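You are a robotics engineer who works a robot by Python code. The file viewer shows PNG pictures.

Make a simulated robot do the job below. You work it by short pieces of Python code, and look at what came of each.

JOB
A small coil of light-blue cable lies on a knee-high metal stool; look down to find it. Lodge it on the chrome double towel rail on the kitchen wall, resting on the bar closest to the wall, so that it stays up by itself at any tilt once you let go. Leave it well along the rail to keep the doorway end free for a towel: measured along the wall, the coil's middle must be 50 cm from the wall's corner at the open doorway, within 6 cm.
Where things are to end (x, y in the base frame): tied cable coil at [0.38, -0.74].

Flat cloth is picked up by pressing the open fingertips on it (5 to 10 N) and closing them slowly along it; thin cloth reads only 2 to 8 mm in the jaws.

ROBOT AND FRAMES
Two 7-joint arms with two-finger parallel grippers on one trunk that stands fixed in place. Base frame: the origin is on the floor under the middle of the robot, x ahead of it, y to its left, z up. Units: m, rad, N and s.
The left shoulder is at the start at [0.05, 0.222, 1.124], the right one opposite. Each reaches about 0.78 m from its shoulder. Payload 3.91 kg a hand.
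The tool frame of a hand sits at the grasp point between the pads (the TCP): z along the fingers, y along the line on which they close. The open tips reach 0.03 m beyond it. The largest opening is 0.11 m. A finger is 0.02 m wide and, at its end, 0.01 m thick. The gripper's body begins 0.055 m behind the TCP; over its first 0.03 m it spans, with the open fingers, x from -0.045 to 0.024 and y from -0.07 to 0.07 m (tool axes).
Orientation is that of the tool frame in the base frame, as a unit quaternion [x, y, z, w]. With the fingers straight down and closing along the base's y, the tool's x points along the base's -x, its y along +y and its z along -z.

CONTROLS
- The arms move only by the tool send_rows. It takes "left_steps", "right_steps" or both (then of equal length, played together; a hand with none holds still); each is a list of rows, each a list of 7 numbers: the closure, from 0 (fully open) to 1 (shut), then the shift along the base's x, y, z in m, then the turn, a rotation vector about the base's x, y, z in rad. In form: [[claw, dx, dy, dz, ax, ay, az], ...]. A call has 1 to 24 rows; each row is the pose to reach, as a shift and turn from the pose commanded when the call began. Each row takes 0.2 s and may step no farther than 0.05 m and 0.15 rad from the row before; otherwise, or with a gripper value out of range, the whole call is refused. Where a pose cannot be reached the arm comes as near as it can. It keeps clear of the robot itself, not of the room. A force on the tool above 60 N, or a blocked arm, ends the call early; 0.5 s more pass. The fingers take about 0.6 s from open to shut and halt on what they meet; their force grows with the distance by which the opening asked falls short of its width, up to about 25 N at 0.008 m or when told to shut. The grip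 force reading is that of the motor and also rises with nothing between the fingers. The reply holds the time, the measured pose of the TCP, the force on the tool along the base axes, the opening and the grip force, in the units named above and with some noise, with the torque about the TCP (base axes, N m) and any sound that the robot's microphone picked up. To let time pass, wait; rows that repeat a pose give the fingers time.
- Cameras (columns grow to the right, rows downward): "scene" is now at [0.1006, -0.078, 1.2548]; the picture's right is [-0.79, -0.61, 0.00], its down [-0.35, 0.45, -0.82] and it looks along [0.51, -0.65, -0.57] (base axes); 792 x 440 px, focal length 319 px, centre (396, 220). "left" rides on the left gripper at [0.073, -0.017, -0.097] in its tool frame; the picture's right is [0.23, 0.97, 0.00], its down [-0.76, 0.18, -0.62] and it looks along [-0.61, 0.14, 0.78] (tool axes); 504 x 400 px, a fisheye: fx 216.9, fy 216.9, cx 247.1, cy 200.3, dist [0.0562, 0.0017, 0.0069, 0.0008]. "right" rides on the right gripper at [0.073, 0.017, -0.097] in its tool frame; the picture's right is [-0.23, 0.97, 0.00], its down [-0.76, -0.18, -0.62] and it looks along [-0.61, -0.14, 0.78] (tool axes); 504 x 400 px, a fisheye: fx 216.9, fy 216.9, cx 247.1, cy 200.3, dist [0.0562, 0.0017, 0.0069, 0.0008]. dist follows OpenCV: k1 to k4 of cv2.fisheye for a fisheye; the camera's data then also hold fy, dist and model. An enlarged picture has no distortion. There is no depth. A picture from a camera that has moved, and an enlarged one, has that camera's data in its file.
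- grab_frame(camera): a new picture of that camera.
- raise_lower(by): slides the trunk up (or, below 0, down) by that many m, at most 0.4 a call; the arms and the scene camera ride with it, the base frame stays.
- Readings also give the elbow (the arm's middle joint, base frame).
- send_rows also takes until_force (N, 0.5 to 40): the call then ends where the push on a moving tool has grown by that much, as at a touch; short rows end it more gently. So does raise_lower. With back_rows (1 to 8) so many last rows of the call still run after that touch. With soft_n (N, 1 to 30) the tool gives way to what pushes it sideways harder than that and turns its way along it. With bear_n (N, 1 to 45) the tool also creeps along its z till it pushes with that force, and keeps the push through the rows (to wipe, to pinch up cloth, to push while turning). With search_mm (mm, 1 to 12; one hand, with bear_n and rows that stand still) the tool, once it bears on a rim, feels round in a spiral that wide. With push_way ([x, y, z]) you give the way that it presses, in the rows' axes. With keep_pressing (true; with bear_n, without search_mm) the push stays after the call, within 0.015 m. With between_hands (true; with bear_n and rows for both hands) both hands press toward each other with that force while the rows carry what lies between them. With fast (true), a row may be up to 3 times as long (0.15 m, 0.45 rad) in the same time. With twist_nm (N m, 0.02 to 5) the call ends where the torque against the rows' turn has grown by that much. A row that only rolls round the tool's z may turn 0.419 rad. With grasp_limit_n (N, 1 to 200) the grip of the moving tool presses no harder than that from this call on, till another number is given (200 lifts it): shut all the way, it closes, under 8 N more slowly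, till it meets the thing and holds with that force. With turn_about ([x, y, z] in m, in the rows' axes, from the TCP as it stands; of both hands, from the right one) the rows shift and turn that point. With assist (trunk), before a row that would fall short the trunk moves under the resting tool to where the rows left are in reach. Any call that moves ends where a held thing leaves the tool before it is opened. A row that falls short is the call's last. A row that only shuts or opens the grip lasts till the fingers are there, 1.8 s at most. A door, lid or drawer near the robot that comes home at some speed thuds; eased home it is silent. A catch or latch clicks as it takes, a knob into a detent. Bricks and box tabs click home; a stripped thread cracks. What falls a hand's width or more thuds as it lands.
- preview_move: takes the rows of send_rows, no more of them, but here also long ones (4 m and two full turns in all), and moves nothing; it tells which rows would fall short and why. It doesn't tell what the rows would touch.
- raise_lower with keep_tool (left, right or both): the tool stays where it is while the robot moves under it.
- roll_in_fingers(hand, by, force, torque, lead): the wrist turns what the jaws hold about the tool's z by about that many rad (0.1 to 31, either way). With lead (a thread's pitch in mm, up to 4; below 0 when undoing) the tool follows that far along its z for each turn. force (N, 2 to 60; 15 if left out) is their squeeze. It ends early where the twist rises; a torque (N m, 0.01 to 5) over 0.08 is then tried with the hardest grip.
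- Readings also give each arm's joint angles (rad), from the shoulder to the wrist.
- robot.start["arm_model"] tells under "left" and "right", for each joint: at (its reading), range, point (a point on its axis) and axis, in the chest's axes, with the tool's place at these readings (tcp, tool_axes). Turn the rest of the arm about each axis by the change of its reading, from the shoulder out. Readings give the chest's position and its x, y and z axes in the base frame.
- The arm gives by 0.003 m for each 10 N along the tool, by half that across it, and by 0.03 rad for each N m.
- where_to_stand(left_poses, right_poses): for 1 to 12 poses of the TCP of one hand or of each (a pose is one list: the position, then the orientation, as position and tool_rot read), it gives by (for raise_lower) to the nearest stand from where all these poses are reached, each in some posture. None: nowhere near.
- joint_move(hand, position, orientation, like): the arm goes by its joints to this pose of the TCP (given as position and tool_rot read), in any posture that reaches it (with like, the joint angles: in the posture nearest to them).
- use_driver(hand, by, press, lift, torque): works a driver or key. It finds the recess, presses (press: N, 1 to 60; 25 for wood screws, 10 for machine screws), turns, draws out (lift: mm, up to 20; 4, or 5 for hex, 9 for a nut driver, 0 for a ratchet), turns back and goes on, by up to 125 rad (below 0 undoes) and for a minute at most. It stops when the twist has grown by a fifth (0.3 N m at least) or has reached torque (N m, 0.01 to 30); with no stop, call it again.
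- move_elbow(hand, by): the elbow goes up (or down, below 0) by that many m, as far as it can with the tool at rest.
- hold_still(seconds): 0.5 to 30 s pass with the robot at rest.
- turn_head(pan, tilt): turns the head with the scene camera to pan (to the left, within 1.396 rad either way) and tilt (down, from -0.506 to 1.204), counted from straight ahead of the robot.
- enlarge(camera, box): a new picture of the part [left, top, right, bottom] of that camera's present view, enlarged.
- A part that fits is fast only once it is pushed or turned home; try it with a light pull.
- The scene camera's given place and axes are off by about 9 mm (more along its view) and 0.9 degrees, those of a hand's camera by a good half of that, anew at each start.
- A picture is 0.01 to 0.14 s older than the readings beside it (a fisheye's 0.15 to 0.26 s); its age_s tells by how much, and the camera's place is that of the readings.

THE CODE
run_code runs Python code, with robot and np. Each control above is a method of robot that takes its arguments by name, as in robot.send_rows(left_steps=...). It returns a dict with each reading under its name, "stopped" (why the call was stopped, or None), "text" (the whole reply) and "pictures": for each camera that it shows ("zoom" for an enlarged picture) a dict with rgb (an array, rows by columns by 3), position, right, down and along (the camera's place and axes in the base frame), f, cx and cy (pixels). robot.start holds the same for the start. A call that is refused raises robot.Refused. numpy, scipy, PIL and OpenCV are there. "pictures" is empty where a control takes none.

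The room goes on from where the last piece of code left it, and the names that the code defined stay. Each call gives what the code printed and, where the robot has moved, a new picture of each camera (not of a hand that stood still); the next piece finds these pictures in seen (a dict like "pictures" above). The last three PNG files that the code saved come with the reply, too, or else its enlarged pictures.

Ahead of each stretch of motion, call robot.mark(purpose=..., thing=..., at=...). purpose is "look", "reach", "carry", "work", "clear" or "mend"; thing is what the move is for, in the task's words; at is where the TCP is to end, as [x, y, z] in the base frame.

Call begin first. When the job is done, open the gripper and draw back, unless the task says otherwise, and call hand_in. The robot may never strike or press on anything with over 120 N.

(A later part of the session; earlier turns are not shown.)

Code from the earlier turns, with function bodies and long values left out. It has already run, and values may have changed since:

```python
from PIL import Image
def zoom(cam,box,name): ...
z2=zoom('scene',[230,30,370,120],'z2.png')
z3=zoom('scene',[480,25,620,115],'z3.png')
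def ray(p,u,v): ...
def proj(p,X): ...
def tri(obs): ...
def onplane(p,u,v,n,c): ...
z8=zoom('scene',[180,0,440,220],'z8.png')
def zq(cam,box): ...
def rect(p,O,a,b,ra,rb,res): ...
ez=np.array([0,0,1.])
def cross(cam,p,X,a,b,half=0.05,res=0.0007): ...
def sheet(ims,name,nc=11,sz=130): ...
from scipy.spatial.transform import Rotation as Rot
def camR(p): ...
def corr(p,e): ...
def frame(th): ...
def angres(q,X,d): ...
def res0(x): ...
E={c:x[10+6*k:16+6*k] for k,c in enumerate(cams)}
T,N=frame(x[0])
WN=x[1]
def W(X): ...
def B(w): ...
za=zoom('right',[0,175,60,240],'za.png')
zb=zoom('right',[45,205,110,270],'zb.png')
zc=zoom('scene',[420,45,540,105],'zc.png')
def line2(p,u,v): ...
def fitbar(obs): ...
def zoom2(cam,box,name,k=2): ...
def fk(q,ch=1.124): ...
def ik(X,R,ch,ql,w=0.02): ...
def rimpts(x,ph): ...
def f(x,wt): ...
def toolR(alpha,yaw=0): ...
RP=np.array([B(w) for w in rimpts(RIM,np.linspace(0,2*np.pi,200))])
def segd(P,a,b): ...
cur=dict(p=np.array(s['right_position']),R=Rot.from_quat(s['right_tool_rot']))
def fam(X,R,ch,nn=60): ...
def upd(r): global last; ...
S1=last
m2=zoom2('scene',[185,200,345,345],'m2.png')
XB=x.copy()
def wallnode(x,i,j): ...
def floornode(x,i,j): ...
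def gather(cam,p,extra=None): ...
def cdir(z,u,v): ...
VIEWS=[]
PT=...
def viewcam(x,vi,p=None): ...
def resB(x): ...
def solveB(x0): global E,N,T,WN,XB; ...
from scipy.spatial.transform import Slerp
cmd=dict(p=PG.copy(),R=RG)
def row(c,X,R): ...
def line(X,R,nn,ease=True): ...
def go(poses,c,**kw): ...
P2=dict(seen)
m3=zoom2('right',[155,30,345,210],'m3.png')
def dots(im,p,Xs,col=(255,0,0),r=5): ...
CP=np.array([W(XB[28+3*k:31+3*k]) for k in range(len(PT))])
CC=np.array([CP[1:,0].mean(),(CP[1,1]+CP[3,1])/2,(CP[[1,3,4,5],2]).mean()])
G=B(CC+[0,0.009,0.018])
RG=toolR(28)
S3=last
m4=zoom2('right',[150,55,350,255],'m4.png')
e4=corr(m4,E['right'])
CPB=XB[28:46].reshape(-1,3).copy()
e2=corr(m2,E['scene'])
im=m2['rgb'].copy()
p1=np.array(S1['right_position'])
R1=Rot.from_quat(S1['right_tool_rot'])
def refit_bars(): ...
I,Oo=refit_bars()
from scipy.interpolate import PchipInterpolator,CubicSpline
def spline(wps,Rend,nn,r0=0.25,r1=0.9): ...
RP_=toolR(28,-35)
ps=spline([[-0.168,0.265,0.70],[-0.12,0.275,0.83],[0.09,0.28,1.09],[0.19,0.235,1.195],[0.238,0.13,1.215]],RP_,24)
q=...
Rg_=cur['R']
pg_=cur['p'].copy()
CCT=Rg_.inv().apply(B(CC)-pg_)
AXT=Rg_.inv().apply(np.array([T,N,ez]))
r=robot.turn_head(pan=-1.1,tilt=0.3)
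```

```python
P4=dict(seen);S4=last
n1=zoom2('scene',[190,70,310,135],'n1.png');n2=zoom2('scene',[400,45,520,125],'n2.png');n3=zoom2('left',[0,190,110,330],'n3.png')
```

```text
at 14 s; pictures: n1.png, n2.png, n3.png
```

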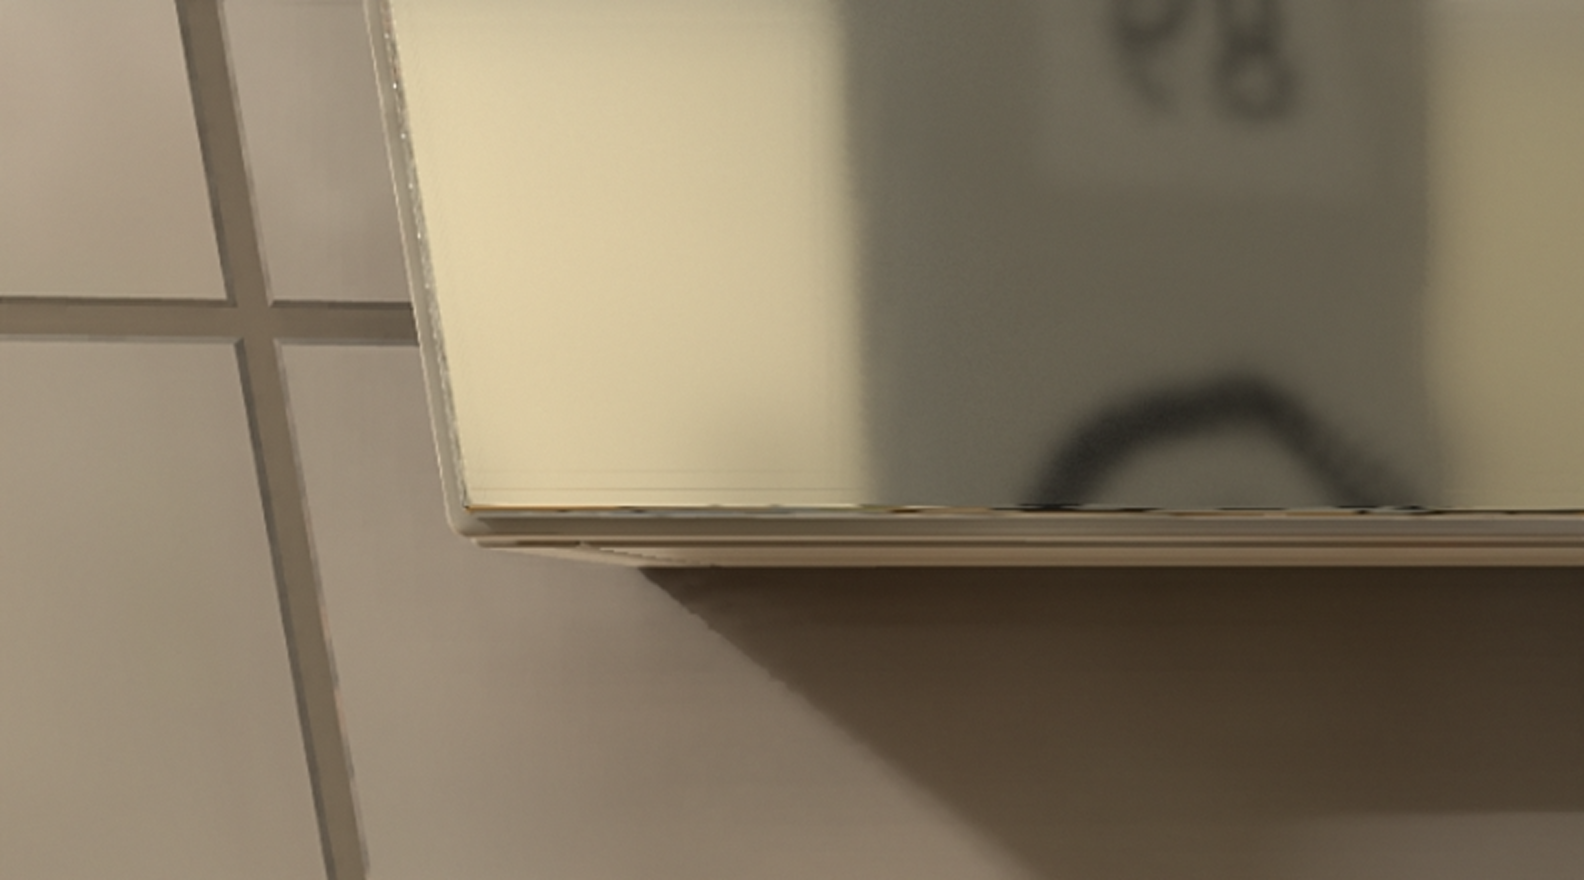

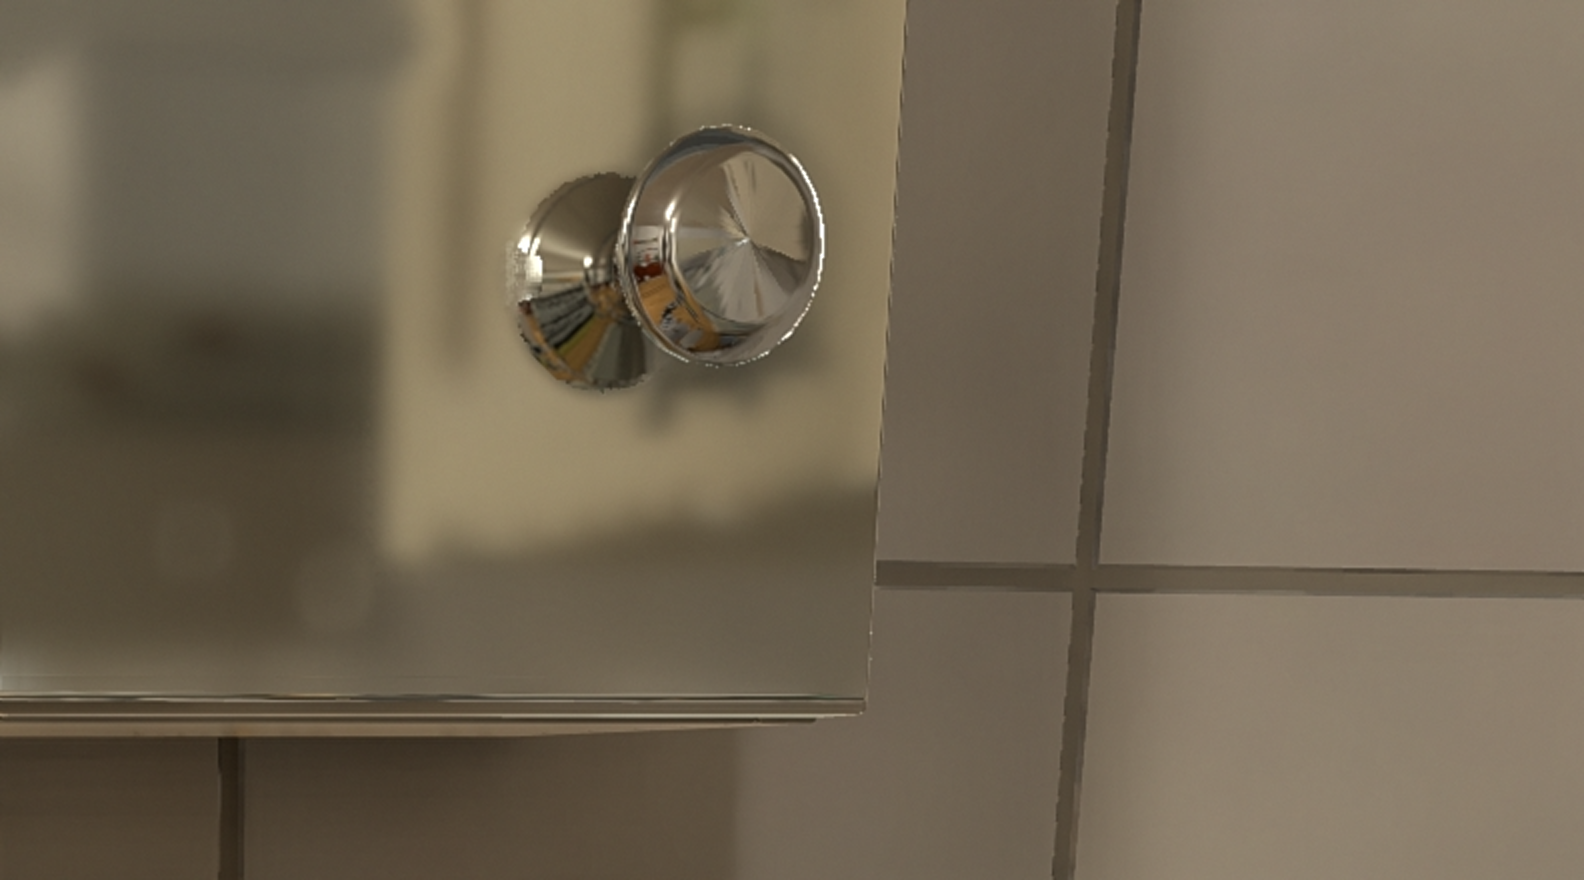

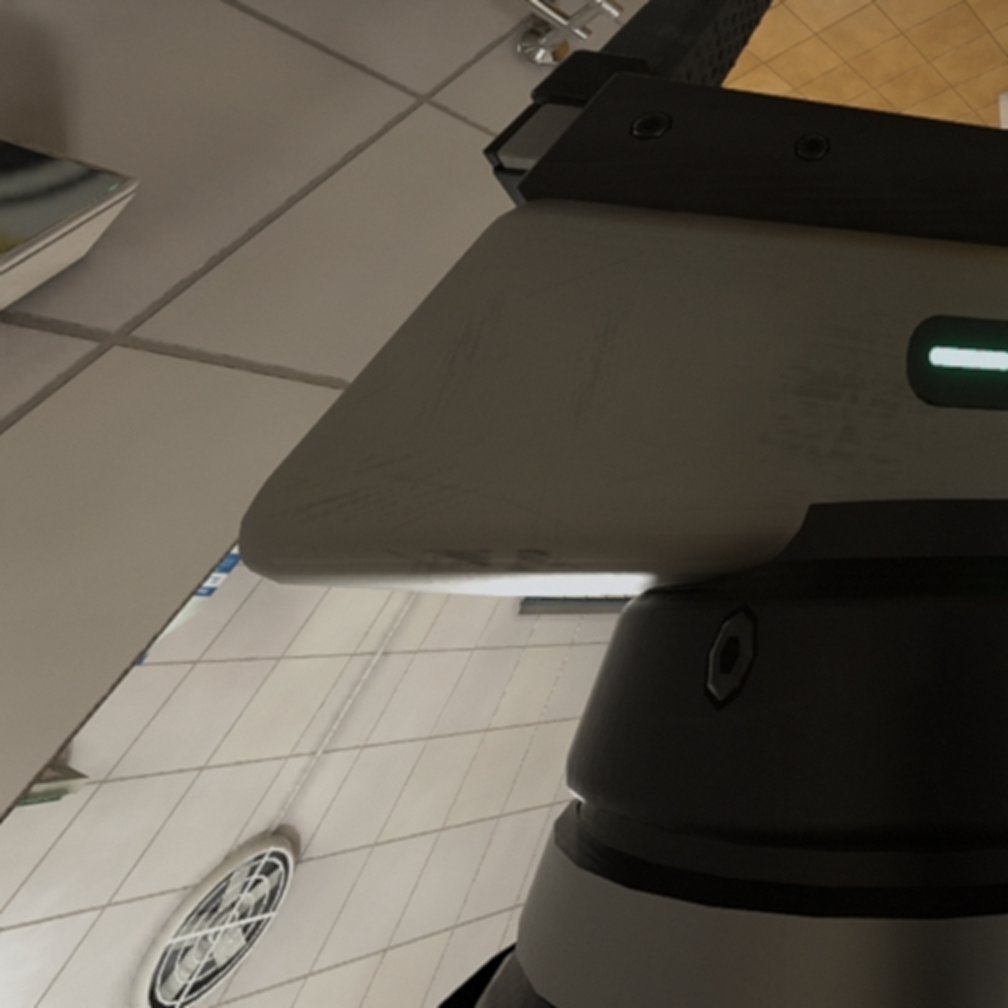

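```python
f1,f2=[corr(z,E['scene']) for z in(n1,n2)];f3=corr(n3,E['left'])
print('node check',W(onplane(f1,254,322,N,WN)),W(onplane(f3,115,338,N,WN)),W(wallnode(XB,0,-1)),W(onplane(f2,1085,577,N,WN)),W(wallnode(XB,3,-1)))
X,e=tri([(f1,455,532),(f3,138,182)]);print('front corner',W(X),e);CAB=W(X)
print('back corner',W(onplane(f1,638,567,N,WN)),W(onplane(f3,85,255,N,WN)),W(onplane(f2,530,735,N,WN)))
print('front right',W(onplane(f2,864,712,N,WN+CAB[1])),'knob base',W(onplane(f2,605,282,N,WN+CAB[1])),[W(onplane(f2,745,240,N,WN+CAB[1]+d)) for d in(0.03,0.04,0.05)])
# wrist size from the earlier scene picture
q_=np.array(S1['right_joint angles']);p_,R_,pts=fk(q_,S1['chest position'][2])
ax=np.cross(pts[5]-pts[3],p_-pts[5]);ax/=np.linalg.norm(ax);u_=(p_-pts[5])/np.linalg.norm(p_-pts[5]);v_=np.cross(ax,u_)
im=m2['rgb'].copy()
for d,col in((-0.035,(255,0,0)),(0.035,(0,255,0))):
    dots(im,e2,[pts[5]+ax*d+0.035*(u_*np.cos(a)+v_*np.sin(a)) for a in np.linspace(0,6.28,40)],col,3)
dots(im,e2,[pts[5]+ax*d for d in np.arange(-.06,.061,.01)],(0,255,255),4)
Image.fromarray(im).save('m2.png')
```

```text
node check [-0.125  -0.      1.4329] [-0.1252 -0.      1.4322] [-0.1271 -0.      1.4311] [ 0.4721 -0.      1.4326] [0.4714 0.     1.4311]
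front corner [-0.08    0.1469  1.4013] [0.0, 0.0]
back corner [-0.0801  0.      1.3999] [-0.0814  0.      1.3996] [ 0.3402 -0.      1.3999]
front right [0.3359 0.1469 1.4012] knob base [0.2838 0.1469 1.4674] [array([0.2932, 0.1769, 1.47  ]), array([0.288 , 0.1869, 1.4684]), array([0.2828, 0.1969, 1.4669])]
at 14 s; pictures: m2.png
```

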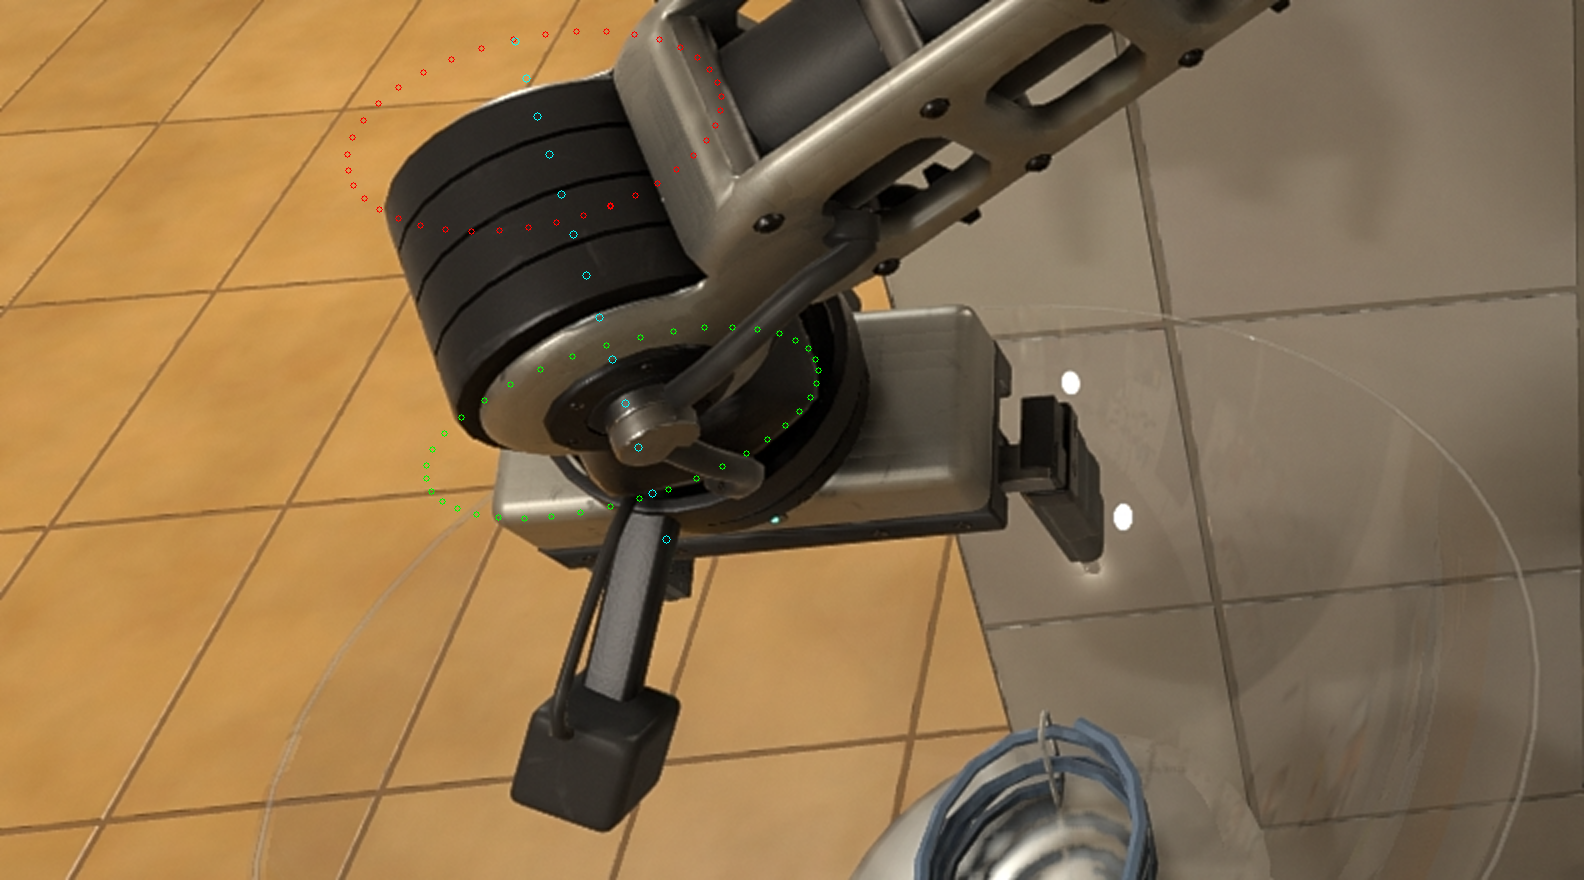

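```python
RP_=toolR(34,-44)
ps=spline([[-0.155,0.265,0.80],[-0.09,0.27,0.89],[0.10,0.262,1.10],[0.195,0.215,1.192],[0.235,0.135,1.197]],RP_,22,0.15,0.95)
print(max(np.linalg.norm(a[0]-b[0]) for a,b in zip(ps,ps[1:])))
ang=np.linspace(0,2*np.pi,72)
COIL=np.array([CCT+AXT[0]*0.046*np.cos(a)+AXT[1]*0.061*np.sin(a)+AXT[2]*w for a in ang for w in(-0.0215,0,0.0215)])
def bard(Pb):
    w=np.array([W(p) for p in Pb]);return [round(np.hypot(w[:,1]-n_,w[:,2]-1.123).min()-0.0087,4) for n_ in(0.0585,0.121)]
q=np.array(last['right_joint angles'])
for X,R in ps:
    q,e=ik(X,R,1.234,q);pts=fk(q,1.234)[2];print(W(X),np.round(q,2),np.round(W(pts[3]),2),np.round(W(pts[5]),3),bard(X+R.apply(COIL))[1],round(np.min(np.linalg.norm((X+R.apply(np.vstack([COIL,[0.085,0.017,-0.105]])))[:,None]-RP[None],axis=2)),3))
print(robot.preview_move(right_steps=[row(1,X,R) for X,R in ps]+[row(1,B([0.243,0.065,1.18]),toolR(29,-45)),row(1,B([0.243,0.057,1.168]),toolR(27,-47))])['text'])
```

```text
0.0426548468329337
[-0.1719  0.2588  0.7077] [ 1.08  0.35 -2.16  0.78 -2.12  0.71 -1.29] [0.01 0.42 1.09] [-0.172  0.348  0.875] 0.4085 0.095
[-0.1703  0.2596  0.7276] [ 1.14  0.41 -2.17  0.91 -2.16  0.76 -1.24] [0.02 0.41 1.11] [-0.17   0.349  0.895] 0.389 0.1
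[-0.1657  0.2613  0.7564] [ 1.23  0.48 -2.18  1.09 -2.19  0.83 -1.19] [0.03 0.39 1.13] [-0.166  0.351  0.924] 0.361 0.114
[-0.1571  0.2643  0.7925] [ 1.33  0.58 -2.18  1.27 -2.21  0.9  -1.16] [0.05 0.38 1.16] [-0.157  0.354  0.96 ] 0.3262 0.138
[-0.1429  0.2671  0.8258] [ 1.41  0.67 -2.19  1.43 -2.22  0.97 -1.14] [0.07 0.37 1.18] [-0.143  0.356  0.993] 0.2945 0.148
[-0.1189  0.2689  0.8567] [ 1.5   0.78 -2.2   1.59 -2.23  1.03 -1.13] [0.1  0.36 1.21] [-0.121  0.359  1.024] 0.265 0.152
[-0.0928  0.2699  0.8866] [ 1.58  0.89 -2.21  1.72 -2.23  1.1  -1.13] [0.13 0.36 1.22] [-0.099  0.36   1.054] 0.2365 0.163
[-0.0685  0.2709  0.9163] [ 1.66  0.99 -2.21  1.83 -2.22  1.18 -1.13] [0.16 0.36 1.24] [-0.08   0.362  1.083] 0.2086 0.183
[-0.0432  0.2723  0.9458] [ 1.74  1.09 -2.21  1.93 -2.2   1.26 -1.14] [0.19 0.37 1.25] [-0.06   0.364  1.111] 0.1817 0.206
[-0.0172  0.2735  0.9749] [ 1.81  1.2  -2.19  2.01 -2.17  1.36 -1.15] [0.22 0.38 1.25] [-0.041  0.365  1.14 ] 0.1562 0.232
[0.0093 0.274  1.0036] [ 1.89  1.3  -2.17  2.07 -2.15  1.46 -1.18] [0.25 0.39 1.25] [-0.022  0.365  1.167] 0.1324 0.259
[0.0358 0.2732 1.0318] [ 1.96  1.4  -2.14  2.12 -2.12  1.57 -1.21] [0.28 0.4  1.25] [-0.003  0.363  1.195] 0.1106 0.288
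[0.062  0.2706 1.0595] [ 2.02  1.48 -2.09  2.14 -2.1   1.68 -1.25] [0.3  0.42 1.24] [0.016 0.359 1.221] 0.0914 0.317
[0.0875 0.2656 1.0866] [ 2.08  1.55 -2.04  2.13 -2.08  1.78 -1.31] [0.31 0.43 1.24] [0.035 0.352 1.247] 0.0754 0.348
[0.1126 0.258  1.1142] [ 2.13  1.6  -1.98  2.1  -2.07  1.87 -1.37] [0.32 0.44 1.23] [0.053 0.342 1.274] 0.0642 0.379
[0.1394 0.2488 1.1461] [ 2.19  1.64 -1.91  2.05 -2.07  1.97 -1.46] [0.33 0.44 1.23] [0.075 0.33  1.305] 0.0541 0.417
[0.1664 0.2364 1.1747] [ 1.92  1.65 -1.55  1.97 -2.08  2.01 -1.55] [0.33 0.45 1.23] [0.098 0.316 1.333] 0.0449 0.452
[0.1913 0.2186 1.1911] [ 1.81  1.66 -1.4   1.87 -2.11  2.01 -1.64] [0.34 0.45 1.24] [0.119 0.296 1.349] 0.0394 0.476
[0.2117 0.192  1.1947] [ 1.81  1.64 -1.4   1.74 -2.16  1.96 -1.73] [0.33 0.45 1.24] [0.138 0.269 1.352] 0.0299 0.489
[0.2242 0.1655 1.1964] [ 1.81  1.61 -1.4   1.61 -2.19  1.9  -1.81] [0.33 0.44 1.24] [0.15  0.242 1.354] 0.0267 0.498
[0.2315 0.1455 1.1969] [ 1.81  1.57 -1.4   1.51 -2.22  1.86 -1.87] [0.32 0.43 1.24] [0.158 0.222 1.354] 0.0248 0.504
[0.235 0.135 1.197] [ 1.81  1.55 -1.4   1.45 -2.23  1.83 -1.9 ] [0.31 0.43 1.24] [0.161 0.211 1.354] 0.0239 0.507
every row is in reach
at 14 s; pictures: scene
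```

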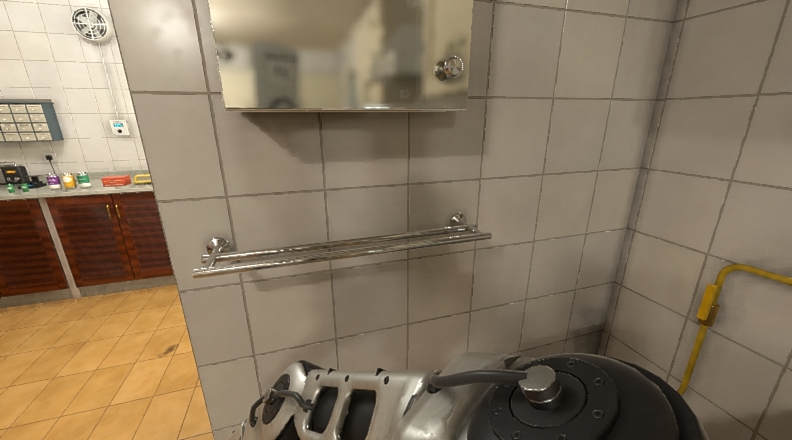

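```python
n4=zoom2('scene',[370,220,450,265],'n4.png');n5=zoom2('left',[0,95,70,175],'n5.png')
RP_=toolR(38,-44)
ps=spline([[-0.155,0.265,0.80],[-0.09,0.27,0.89],[0.10,0.262,1.10],[0.195,0.215,1.192],[0.238,0.128,1.197]],RP_,22,0.12,0.85)
pv=robot.preview_move(right_steps=[row(1,X,R) for X,R in ps])['text'];print(pv,min(bard(X+R.apply(COIL))[1] for X,R in ps))
if pv.startswith('every row'):
    r=go(ps,1);print(W(np.array(r['right_elbow'])),W(cmd['p']),(cur['R']*cmd['R'].inv()).as_rotvec())
```

```text
every row is in reach 0.0211
stopped None t 19.9 W [0.2387 0.1292 1.197 ] F [0.2, -0.5, -1.8] Tq [0.01, 0.01, 0.0] w 0.0898 12.7 q [1.471, 1.559, -1.094, 1.477, -2.293, 1.803, -1.883] chest [0.0007, -0.0005, 1.234]
[0.3142 0.4313 1.2417] [0.238 0.128 1.197] [-0.0053  0.001  -0.0018]
at 20 s; pictures: scene, right, n4.png, n5.png
```

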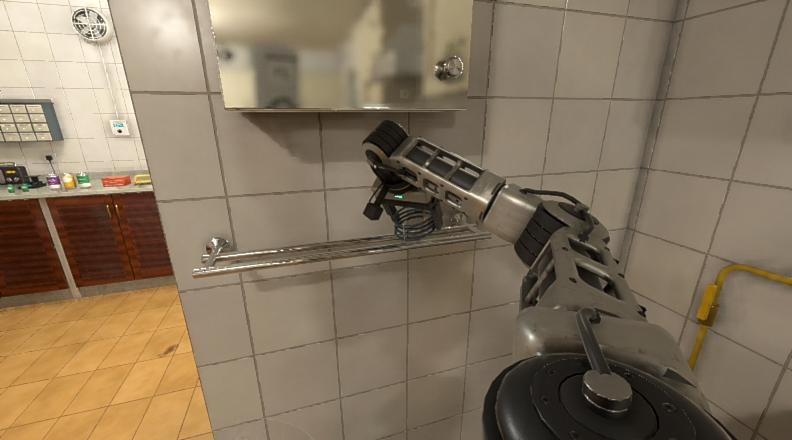

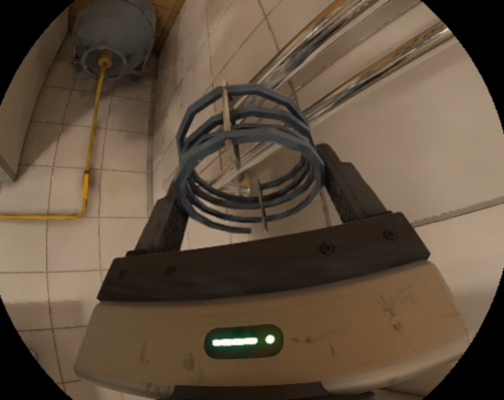

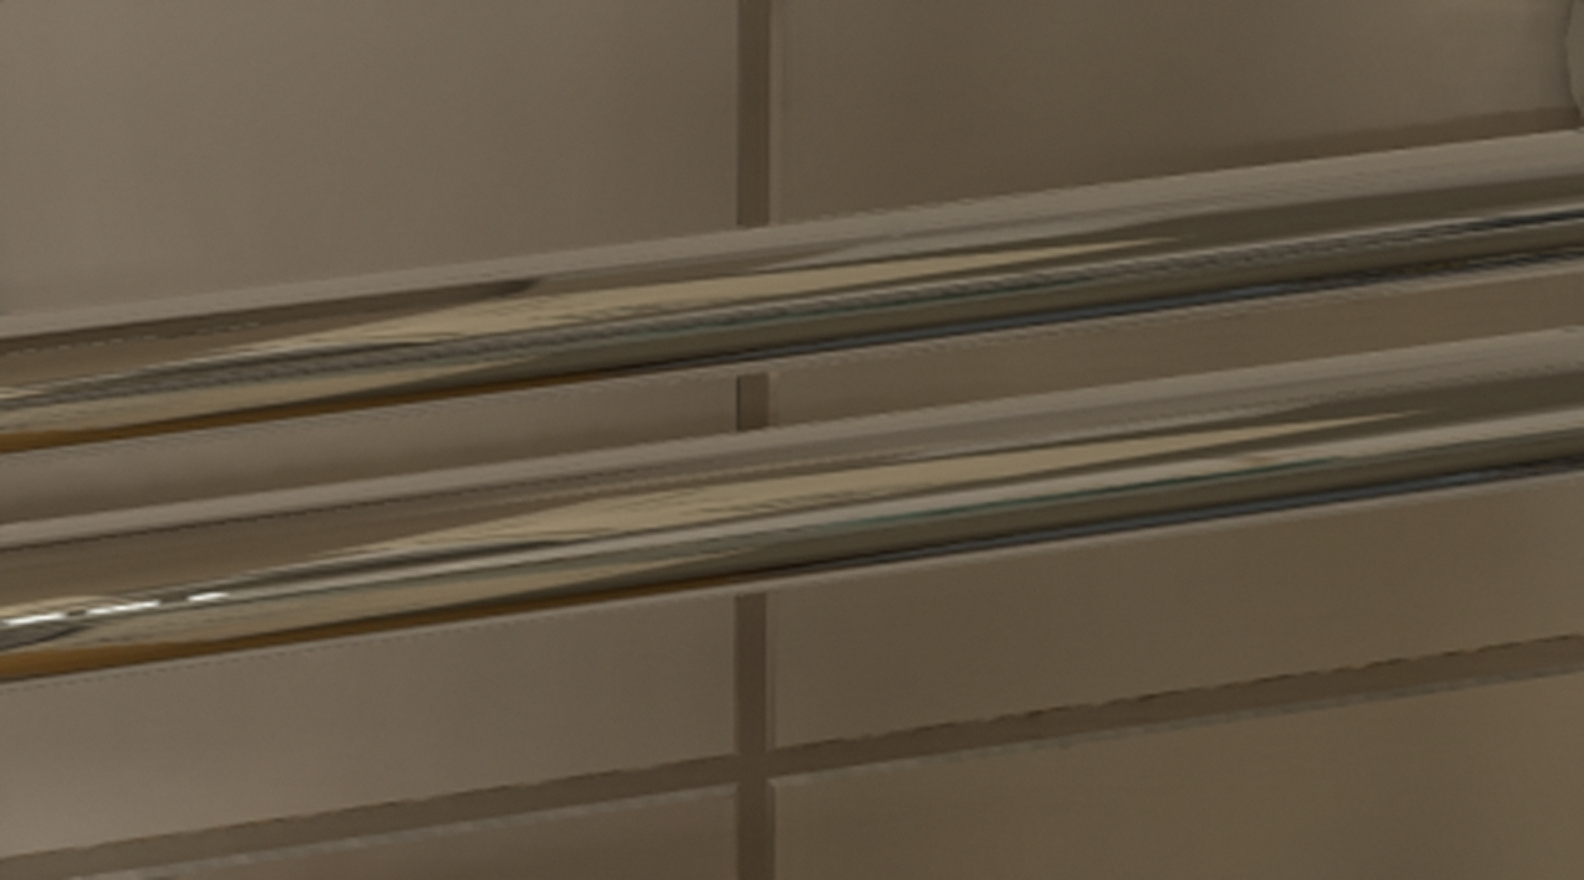

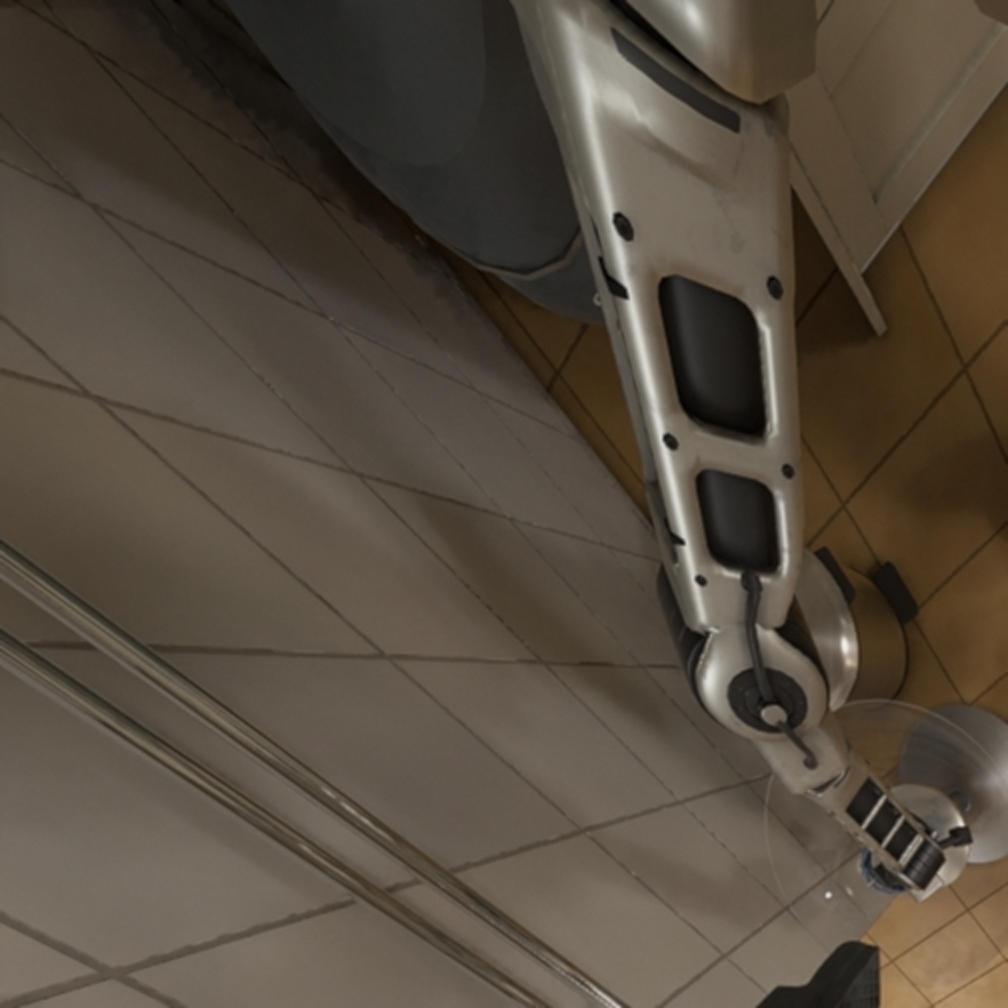

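```python
P5=dict(seen);S5=last
o1=zoom2('right',[255,0,425,150],'o1.png');o2=zoom2('right',[150,55,350,255],'o2.png');o3=zoom2('scene',[350,170,480,260],'o3.png')
```

```text
at 20 s; pictures: o1.png, o2.png, o3.png
```

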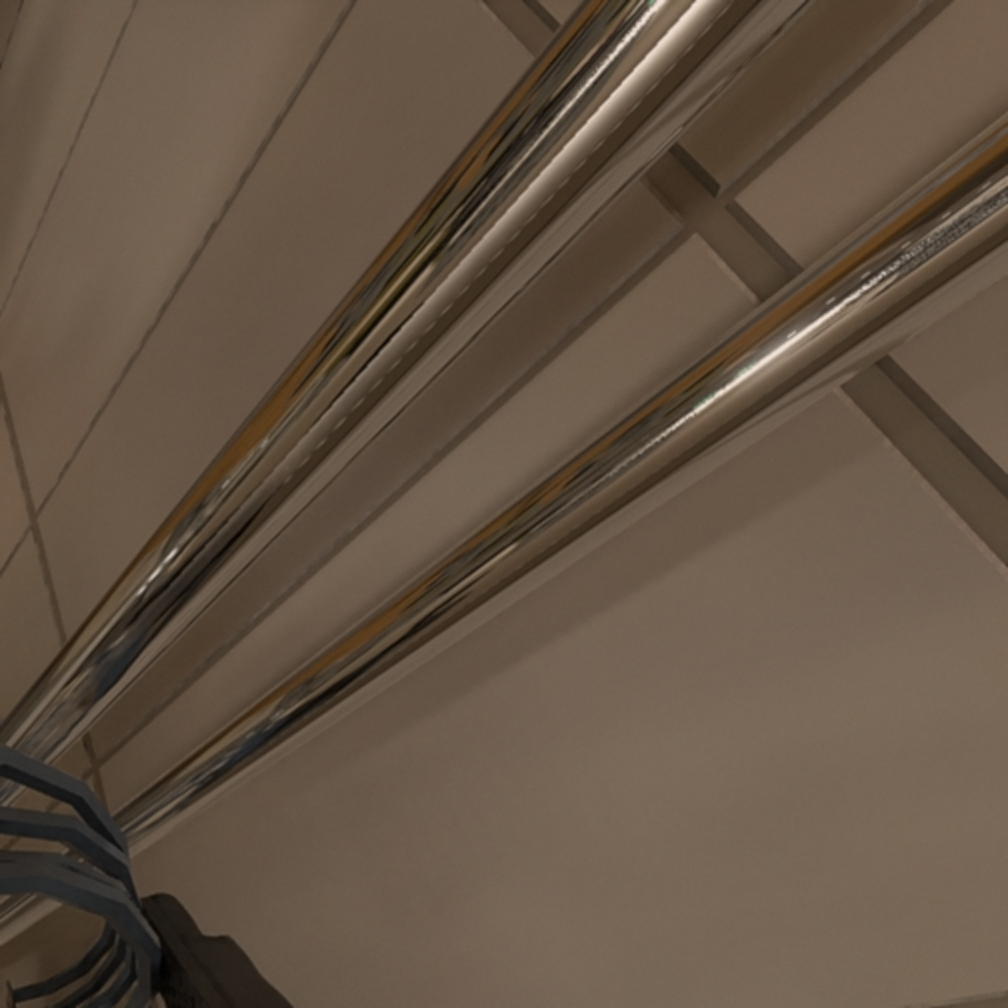

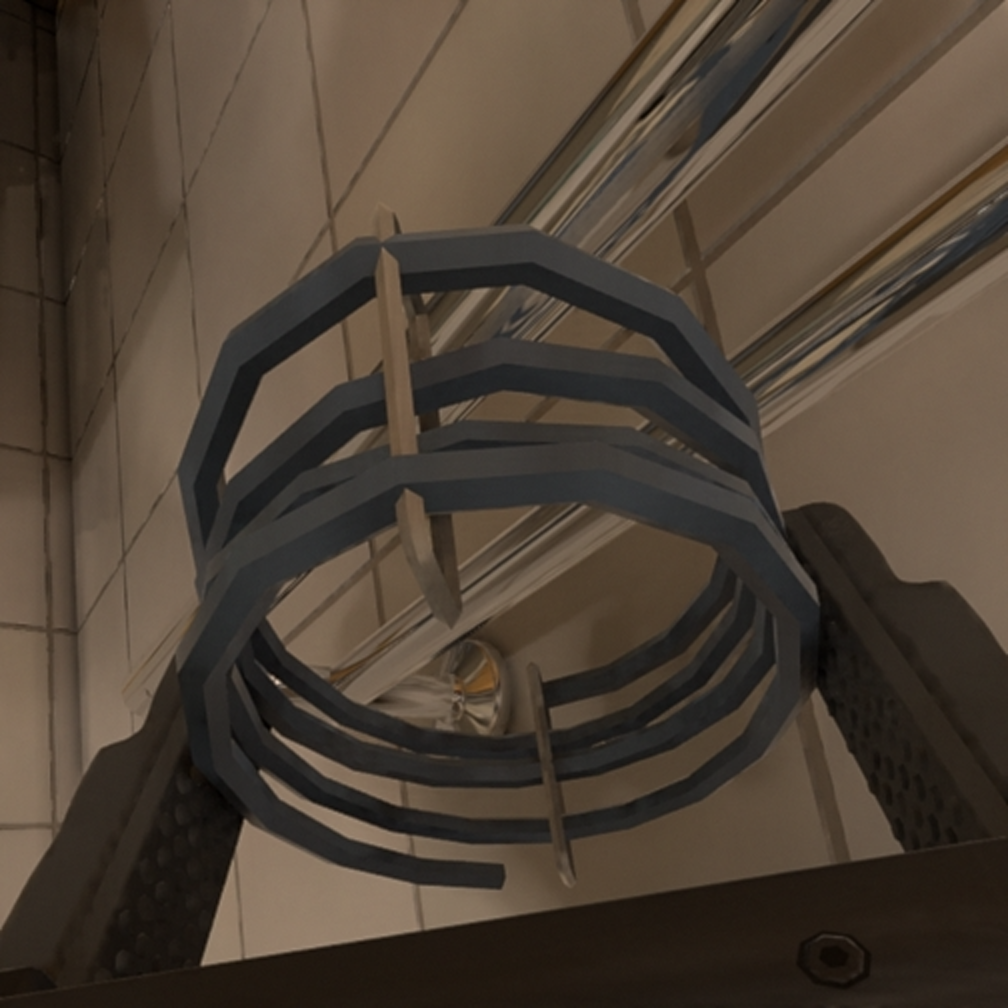

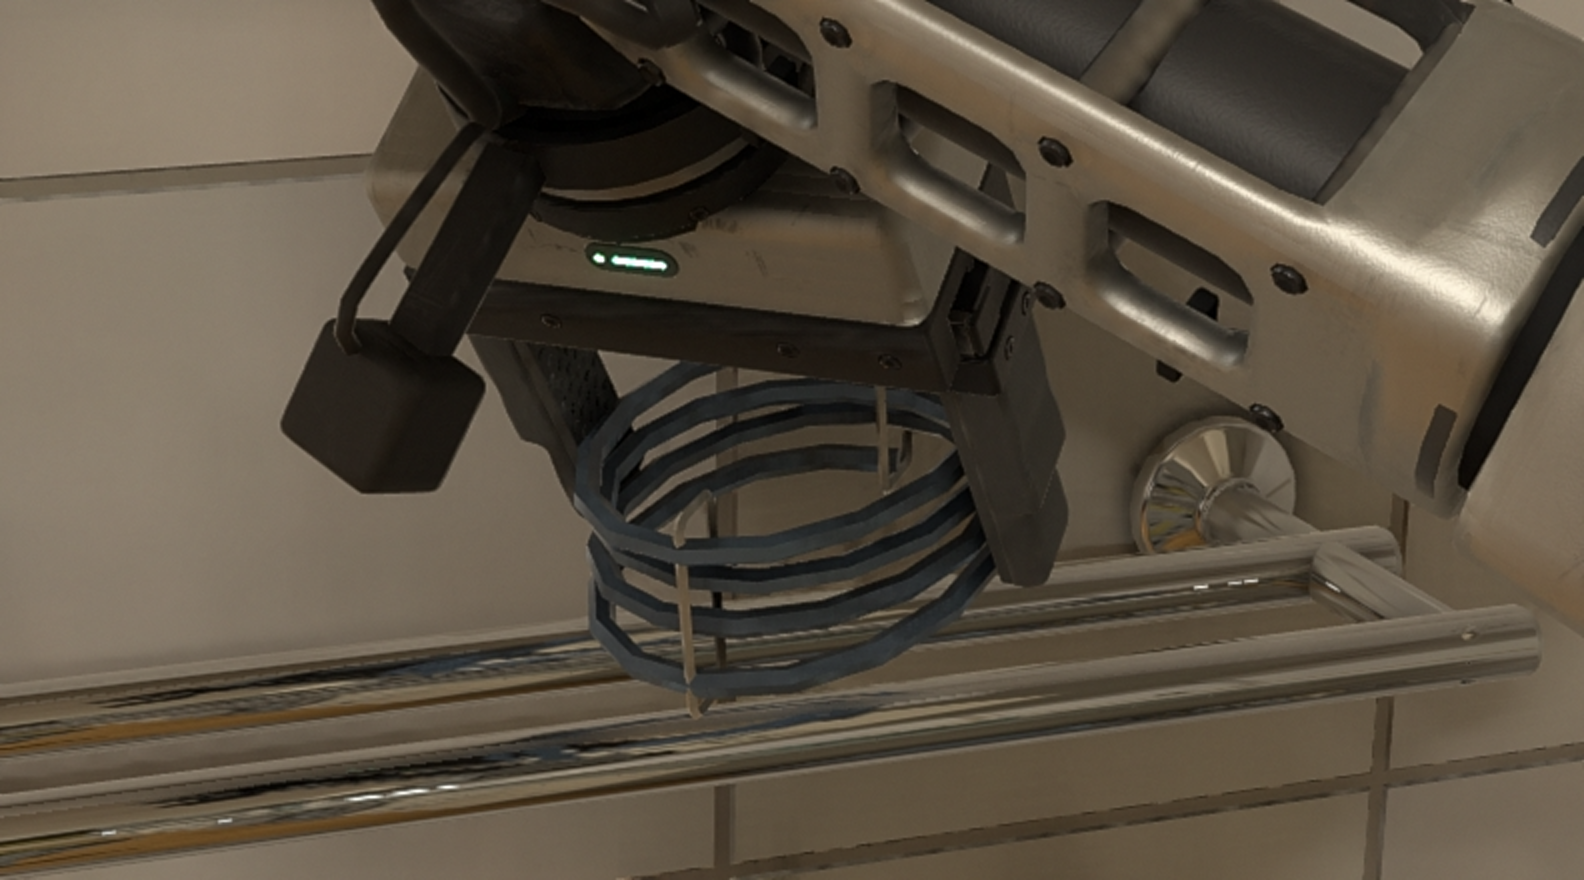

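```python
ob5,ims=gather('right',P5['right'],lambda k,i,j,u,v:k=='w' and j<=3 and not(170<u<335 and 80<v<240))
ob6=[]
qs=corr(P5['scene'],E['scene']);p=P5['scene']
for i,j in[(0,-1),(3,-1),(4,-1),(0,0),(1,0),(4,0),(1,1),(2,1),(3,1),(0,2),(1,2),(2,2),(3,2),(1,3),(2,3),(3,3)]:
    X=wallnode(XB,i,j);rr=cross('scene',p,p['position']+camR(p)@(camR(qs).T@(X-qs['position'])),T,-ez,half=0.03)
    if rr: ob6.append(('w',i,j,rr[0]));ims.append(rr[1])
sheet(ims,'w.png');print(len(ob5),[o[:3] for o in ob5])
```

```text
2 [('w', 2, 2), ('w', 3, 3)]
at 20 s; pictures: w.png
```

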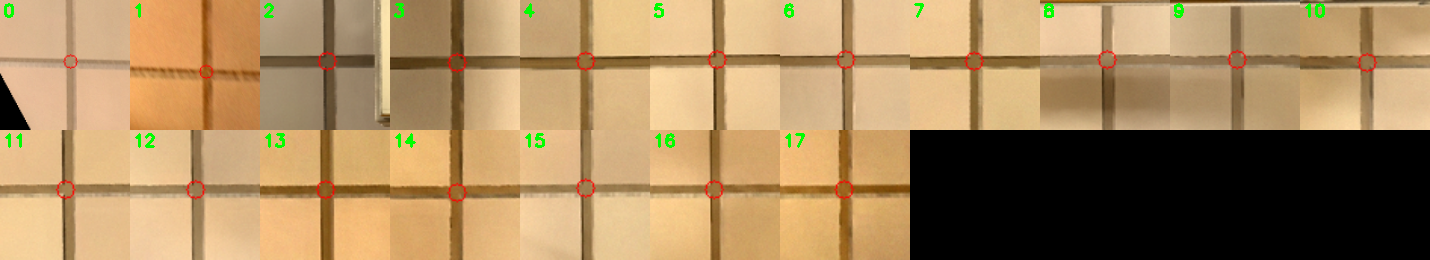

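```python
a1,a2=corr(o1,E['right']),corr(o2,E['right'])
for z,a,u,v in[(o1,a1,706,211),(o2,a2,697,270),(o2,a2,333,220)]: print(W(onplane(a,u,v,N,WN)))
print(W(wallnode(XB,1,1)),W(wallnode(XB,2,1)),W(wallnode(XB,3,2)))
VIEWS.append(['right',P5['right'],ob5+[('w',1,1,cdir(o1,706,211)),('w',2,1,cdir(o2,697,270)),('w',3,2,cdir(o2,333,220))]])
VIEWS.append(['scene',P5['scene'],ob6])
solveB(XB)
I,Oo=refit_bars()
a1,a2=viewcam(XB,5,o1),viewcam(XB,5,o2);a4=viewcam(XB,6,n4)
I2=[(a1,860,372,1),(a1,778,284,-1),(a2,735,357,-1),(a4,753,227,1),(a4,753,375,-1)]
O2=[(a1,660,160,1),(a1,548,42,-1),(a2,683,207,1),(a2,638,37,-1),(a4,753,431,1),(a4,753,596,-1)]
BI,e=fitbar(I+I2);print(BI,e);BO,e=fitbar(Oo+O2);print(BO,e);print(fitbar(I2),fitbar(O2))
def placeR(psi,th): return Rot.from_rotvec(np.cross(N,ez)*np.radians(th))*toolR(28,-psi)
def handpts(w):
    h=w/2;L=[[a,sg*b,c] for a in(-.01,.01) for sg in(-1,1) for b,c in((h,.03),(h+.008,.03),(h+.01,.026),(h+.01,.008),(h+.015,.0),(h+.015,-.055))]
    L+=[[a,b,c] for a in(-.023,.023) for b in(-.055,.055) for c in(-.055,-.1)]+[[-.045,b,c] for b in(-.015,.015) for c in(-.055,-.085)]
    return np.array(L)
for psi in(35,40,45,48,52):
  for th in(0,3,6):
    R=placeR(psi,th);cn=(R.apply(COIL-CCT)@N).min();hp=R.apply(handpts(0.098)-CCT)@N
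    print(psi,th,'coil',round(cn,4),'tip',round(hp[:24].min(),4),'body',round(hp[24:32].min(),4),round(hp[32:].min(),4),'up.n',round(R.apply(AXT[2])@N,3),'offset',round(max(-cn,-hp.min())-(BI[0]-BI[2]*np.sin(np.radians(th))),4))
```

```text
[0.0765 0.     1.036 ]
[0.2754 0.     1.0346]
[0.4776 0.     0.8322]
[ 0.0724 -0.      1.0327] [0.2719 0.     1.0327] [0.4714 0.     0.8334]
[ 0.7838 -0.85   -0.126   1.2338  0.2001  0.1998 -1.1973 -1.4522  0.1947
  0.32  ]
[[ 0.0076  0.0063  0.006  -0.0118 -0.0041  0.0046]
 [-0.0058  0.0025 -0.0057  0.0061  0.0081  0.0044]
 [ 0.003   0.0025 -0.0085  0.0056  0.0032  0.0072]]
view errs [[ 0.0001 -0.0001 -0.0001  0.      0.      0.0002]
 [ 0.0001  0.0002 -0.0001  0.0001 -0.     -0.0005]
 [ 0.0001  0.0001 -0.0001  0.0002  0.0001  0.0002]
 [ 0.0003  0.     -0.0001  0.0004 -0.0007  0.0011]
 [-0.0004  0.0002  0.0001 -0.0001 -0.0002 -0.0001]
 [-0.0002 -0.0004  0.     -0.0002  0.0051 -0.0001]
 [-0.      0.0002  0.0001 -0.0001 -0.0001 -0.0002]]
0.47016467683048613 5.116532199197991
sd [0.0018 0.0009 0.0012 0.0018 0.0013 0.0018 0.0022]
corner [np.float64(-0.24970601790639613), np.float64(-0.249254299757971), np.float64(-0.24860361602105824)] target [0.2533 0.0576 0.    ]
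[0.0582 1.1242 0.0087] [ 0.0003  0.0006 -0.0011 -0.0005  0.0001  0.0001  0.0002 -0.0004 -0.0005
  0.0011 -0.0005  0.0002  0.0004]
[0.1206 1.1239 0.009 ] [-0.0002  0.      0.0005 -0.0002  0.0001  0.0008 -0.0002  0.0001 -0.0006
 -0.0003 -0.0001 -0.0004  0.0005  0.      0.    ]
(array([0.0573, 1.1236, 0.009 ]), array([-0.0002,  0.0009, -0.0008,  0.0002, -0.0001])) (array([0.1205, 1.1238, 0.0092]), array([-0.    , -0.0002, -0.0002,  0.0004,  0.0002, -0.0001]))
35 0 coil -0.0565 tip -0.0436 body -0.0192 -0.0121 up.n -0.001 offset -0.0017
35 3 coil -0.0576 tip -0.0433 body -0.0232 -0.0167 up.n -0.053 offset -0.0002
35 6 coil -0.0584 tip -0.0429 body -0.0271 -0.0212 up.n -0.105 offset 0.0012
40 0 coil -0.0553 tip -0.0468 body -0.0237 -0.0129 up.n -0.001 offset -0.0029
40 3 coil -0.0563 tip -0.0465 body -0.0277 -0.0174 up.n -0.053 offset -0.0014
40 6 coil -0.0572 tip -0.0463 body -0.0316 -0.0219 up.n -0.105 offset -0.0
45 0 coil -0.054 tip -0.0497 body -0.0281 -0.0135 up.n -0.0 offset -0.0041
45 3 coil -0.0551 tip -0.0496 body -0.0321 -0.0181 up.n -0.053 offset -0.0026
45 6 coil -0.056 tip -0.0493 body -0.036 -0.0226 up.n -0.105 offset -0.0013
48 0 coil -0.0532 tip -0.0513 body -0.0306 -0.0138 up.n -0.0 offset -0.005
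48 3 coil -0.0543 tip -0.0512 body -0.0346 -0.0184 up.n -0.053 offset -0.0035
48 6 coil -0.0552 tip -0.051 body -0.0385 -0.0229 up.n -0.105 offset -0.0021
52 0 coil -0.0522 tip -0.0533 body -0.0338 -0.0142 up.n -0.0 offset -0.0049
52 3 coil -0.0532 tip -0.0532 body -0.0378 -0.0188 up.n -0.052 offset -0.0045
52 6 coil -0.0541 tip -0.0529 body -0.0417 -0.0233 up.n -0.105 offset -0.0031
at 20 s; pictures: none, as the robot has not moved
```

```python
RF=placeR(49,0.5);ZB=1.133
def tcp_for(c,R): return B(c)-R.apply(CCT)
H1=tcp_for([0.251,0.057,ZB+0.0215+0.004],RF);HF=tcp_for([0.251,0.053,ZB+0.0215],RF)
ps=line(H1,RF,9)
pv=robot.preview_move(right_steps=[row(1,X,R) for X,R in ps]+[row(1,HF-0.004*(N+ez),RF)])['text'];print(pv)
for X,R in ps: print(W(X),bard(X+R.apply(COIL)),W(X+R.apply([0,0,-0.19])))
if pv.startswith('every row'):
    robot.mark(purpose='carry',thing='tied cable coil',at=list(map(float,HF)))
    r=go(ps,1);print(W(np.array(r['right_elbow'])),W(cur['p']+cur['R'].apply(CCT)),(cur['R']*cmd['R'].inv()).as_rotvec())
    o4=zoom2('right',[150,40,370,255],'o4.png');o5=zoom2('scene',[350,100,480,260],'o5.png')
```

```text
every row is in reach
[0.2399 0.1257 1.1964] [np.float64(0.0324), np.float64(0.0202)] [0.1588 0.2088 1.3467]
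[0.2403 0.1201 1.1946] [np.float64(0.0288), np.float64(0.0183)] [0.1603 0.201  1.3467]
[0.241  0.1115 1.1918] [np.float64(0.0238), np.float64(0.0157)] [0.1626 0.1889 1.3467]
[0.2418 0.1011 1.1884] [np.float64(0.0184), np.float64(0.0129)] [0.1656 0.174  1.3465]
[0.2426 0.0899 1.1848] [np.float64(0.0136), np.float64(0.0106)] [0.1689 0.1582 1.3461]
[0.2434 0.0794 1.1815] [np.float64(0.0099), np.float64(0.0088)] [0.1721 0.1433 1.3456]
[0.244  0.0709 1.1787] [np.float64(0.0074), np.float64(0.0078)] [0.1748 0.1311 1.3451]
[0.2444 0.0653 1.1769] [np.float64(0.006), np.float64(0.0087)] [0.1766 0.1232 1.3447]
[0.2446 0.0633 1.1763] [np.float64(0.0052), np.float64(0.0094)] [0.1773 0.1204 1.3446]
stopped None t 21.9 W [0.2462 0.0642 1.1763] F [-0.5, 0.8, -1.2] Tq [0.04, 0.0, 0.01] w 0.0898 13.1 q [1.571, 1.262, -1.059, 0.857, -2.379, 1.733, -2.103] chest [0.0008, -0.0005, 1.234]
[0.2414 0.3837 1.2465] [0.2527 0.0578 1.1586] [-0.0061  0.0031  0.0035]
at 22 s; pictures: scene, right, o4.png, o5.png
```

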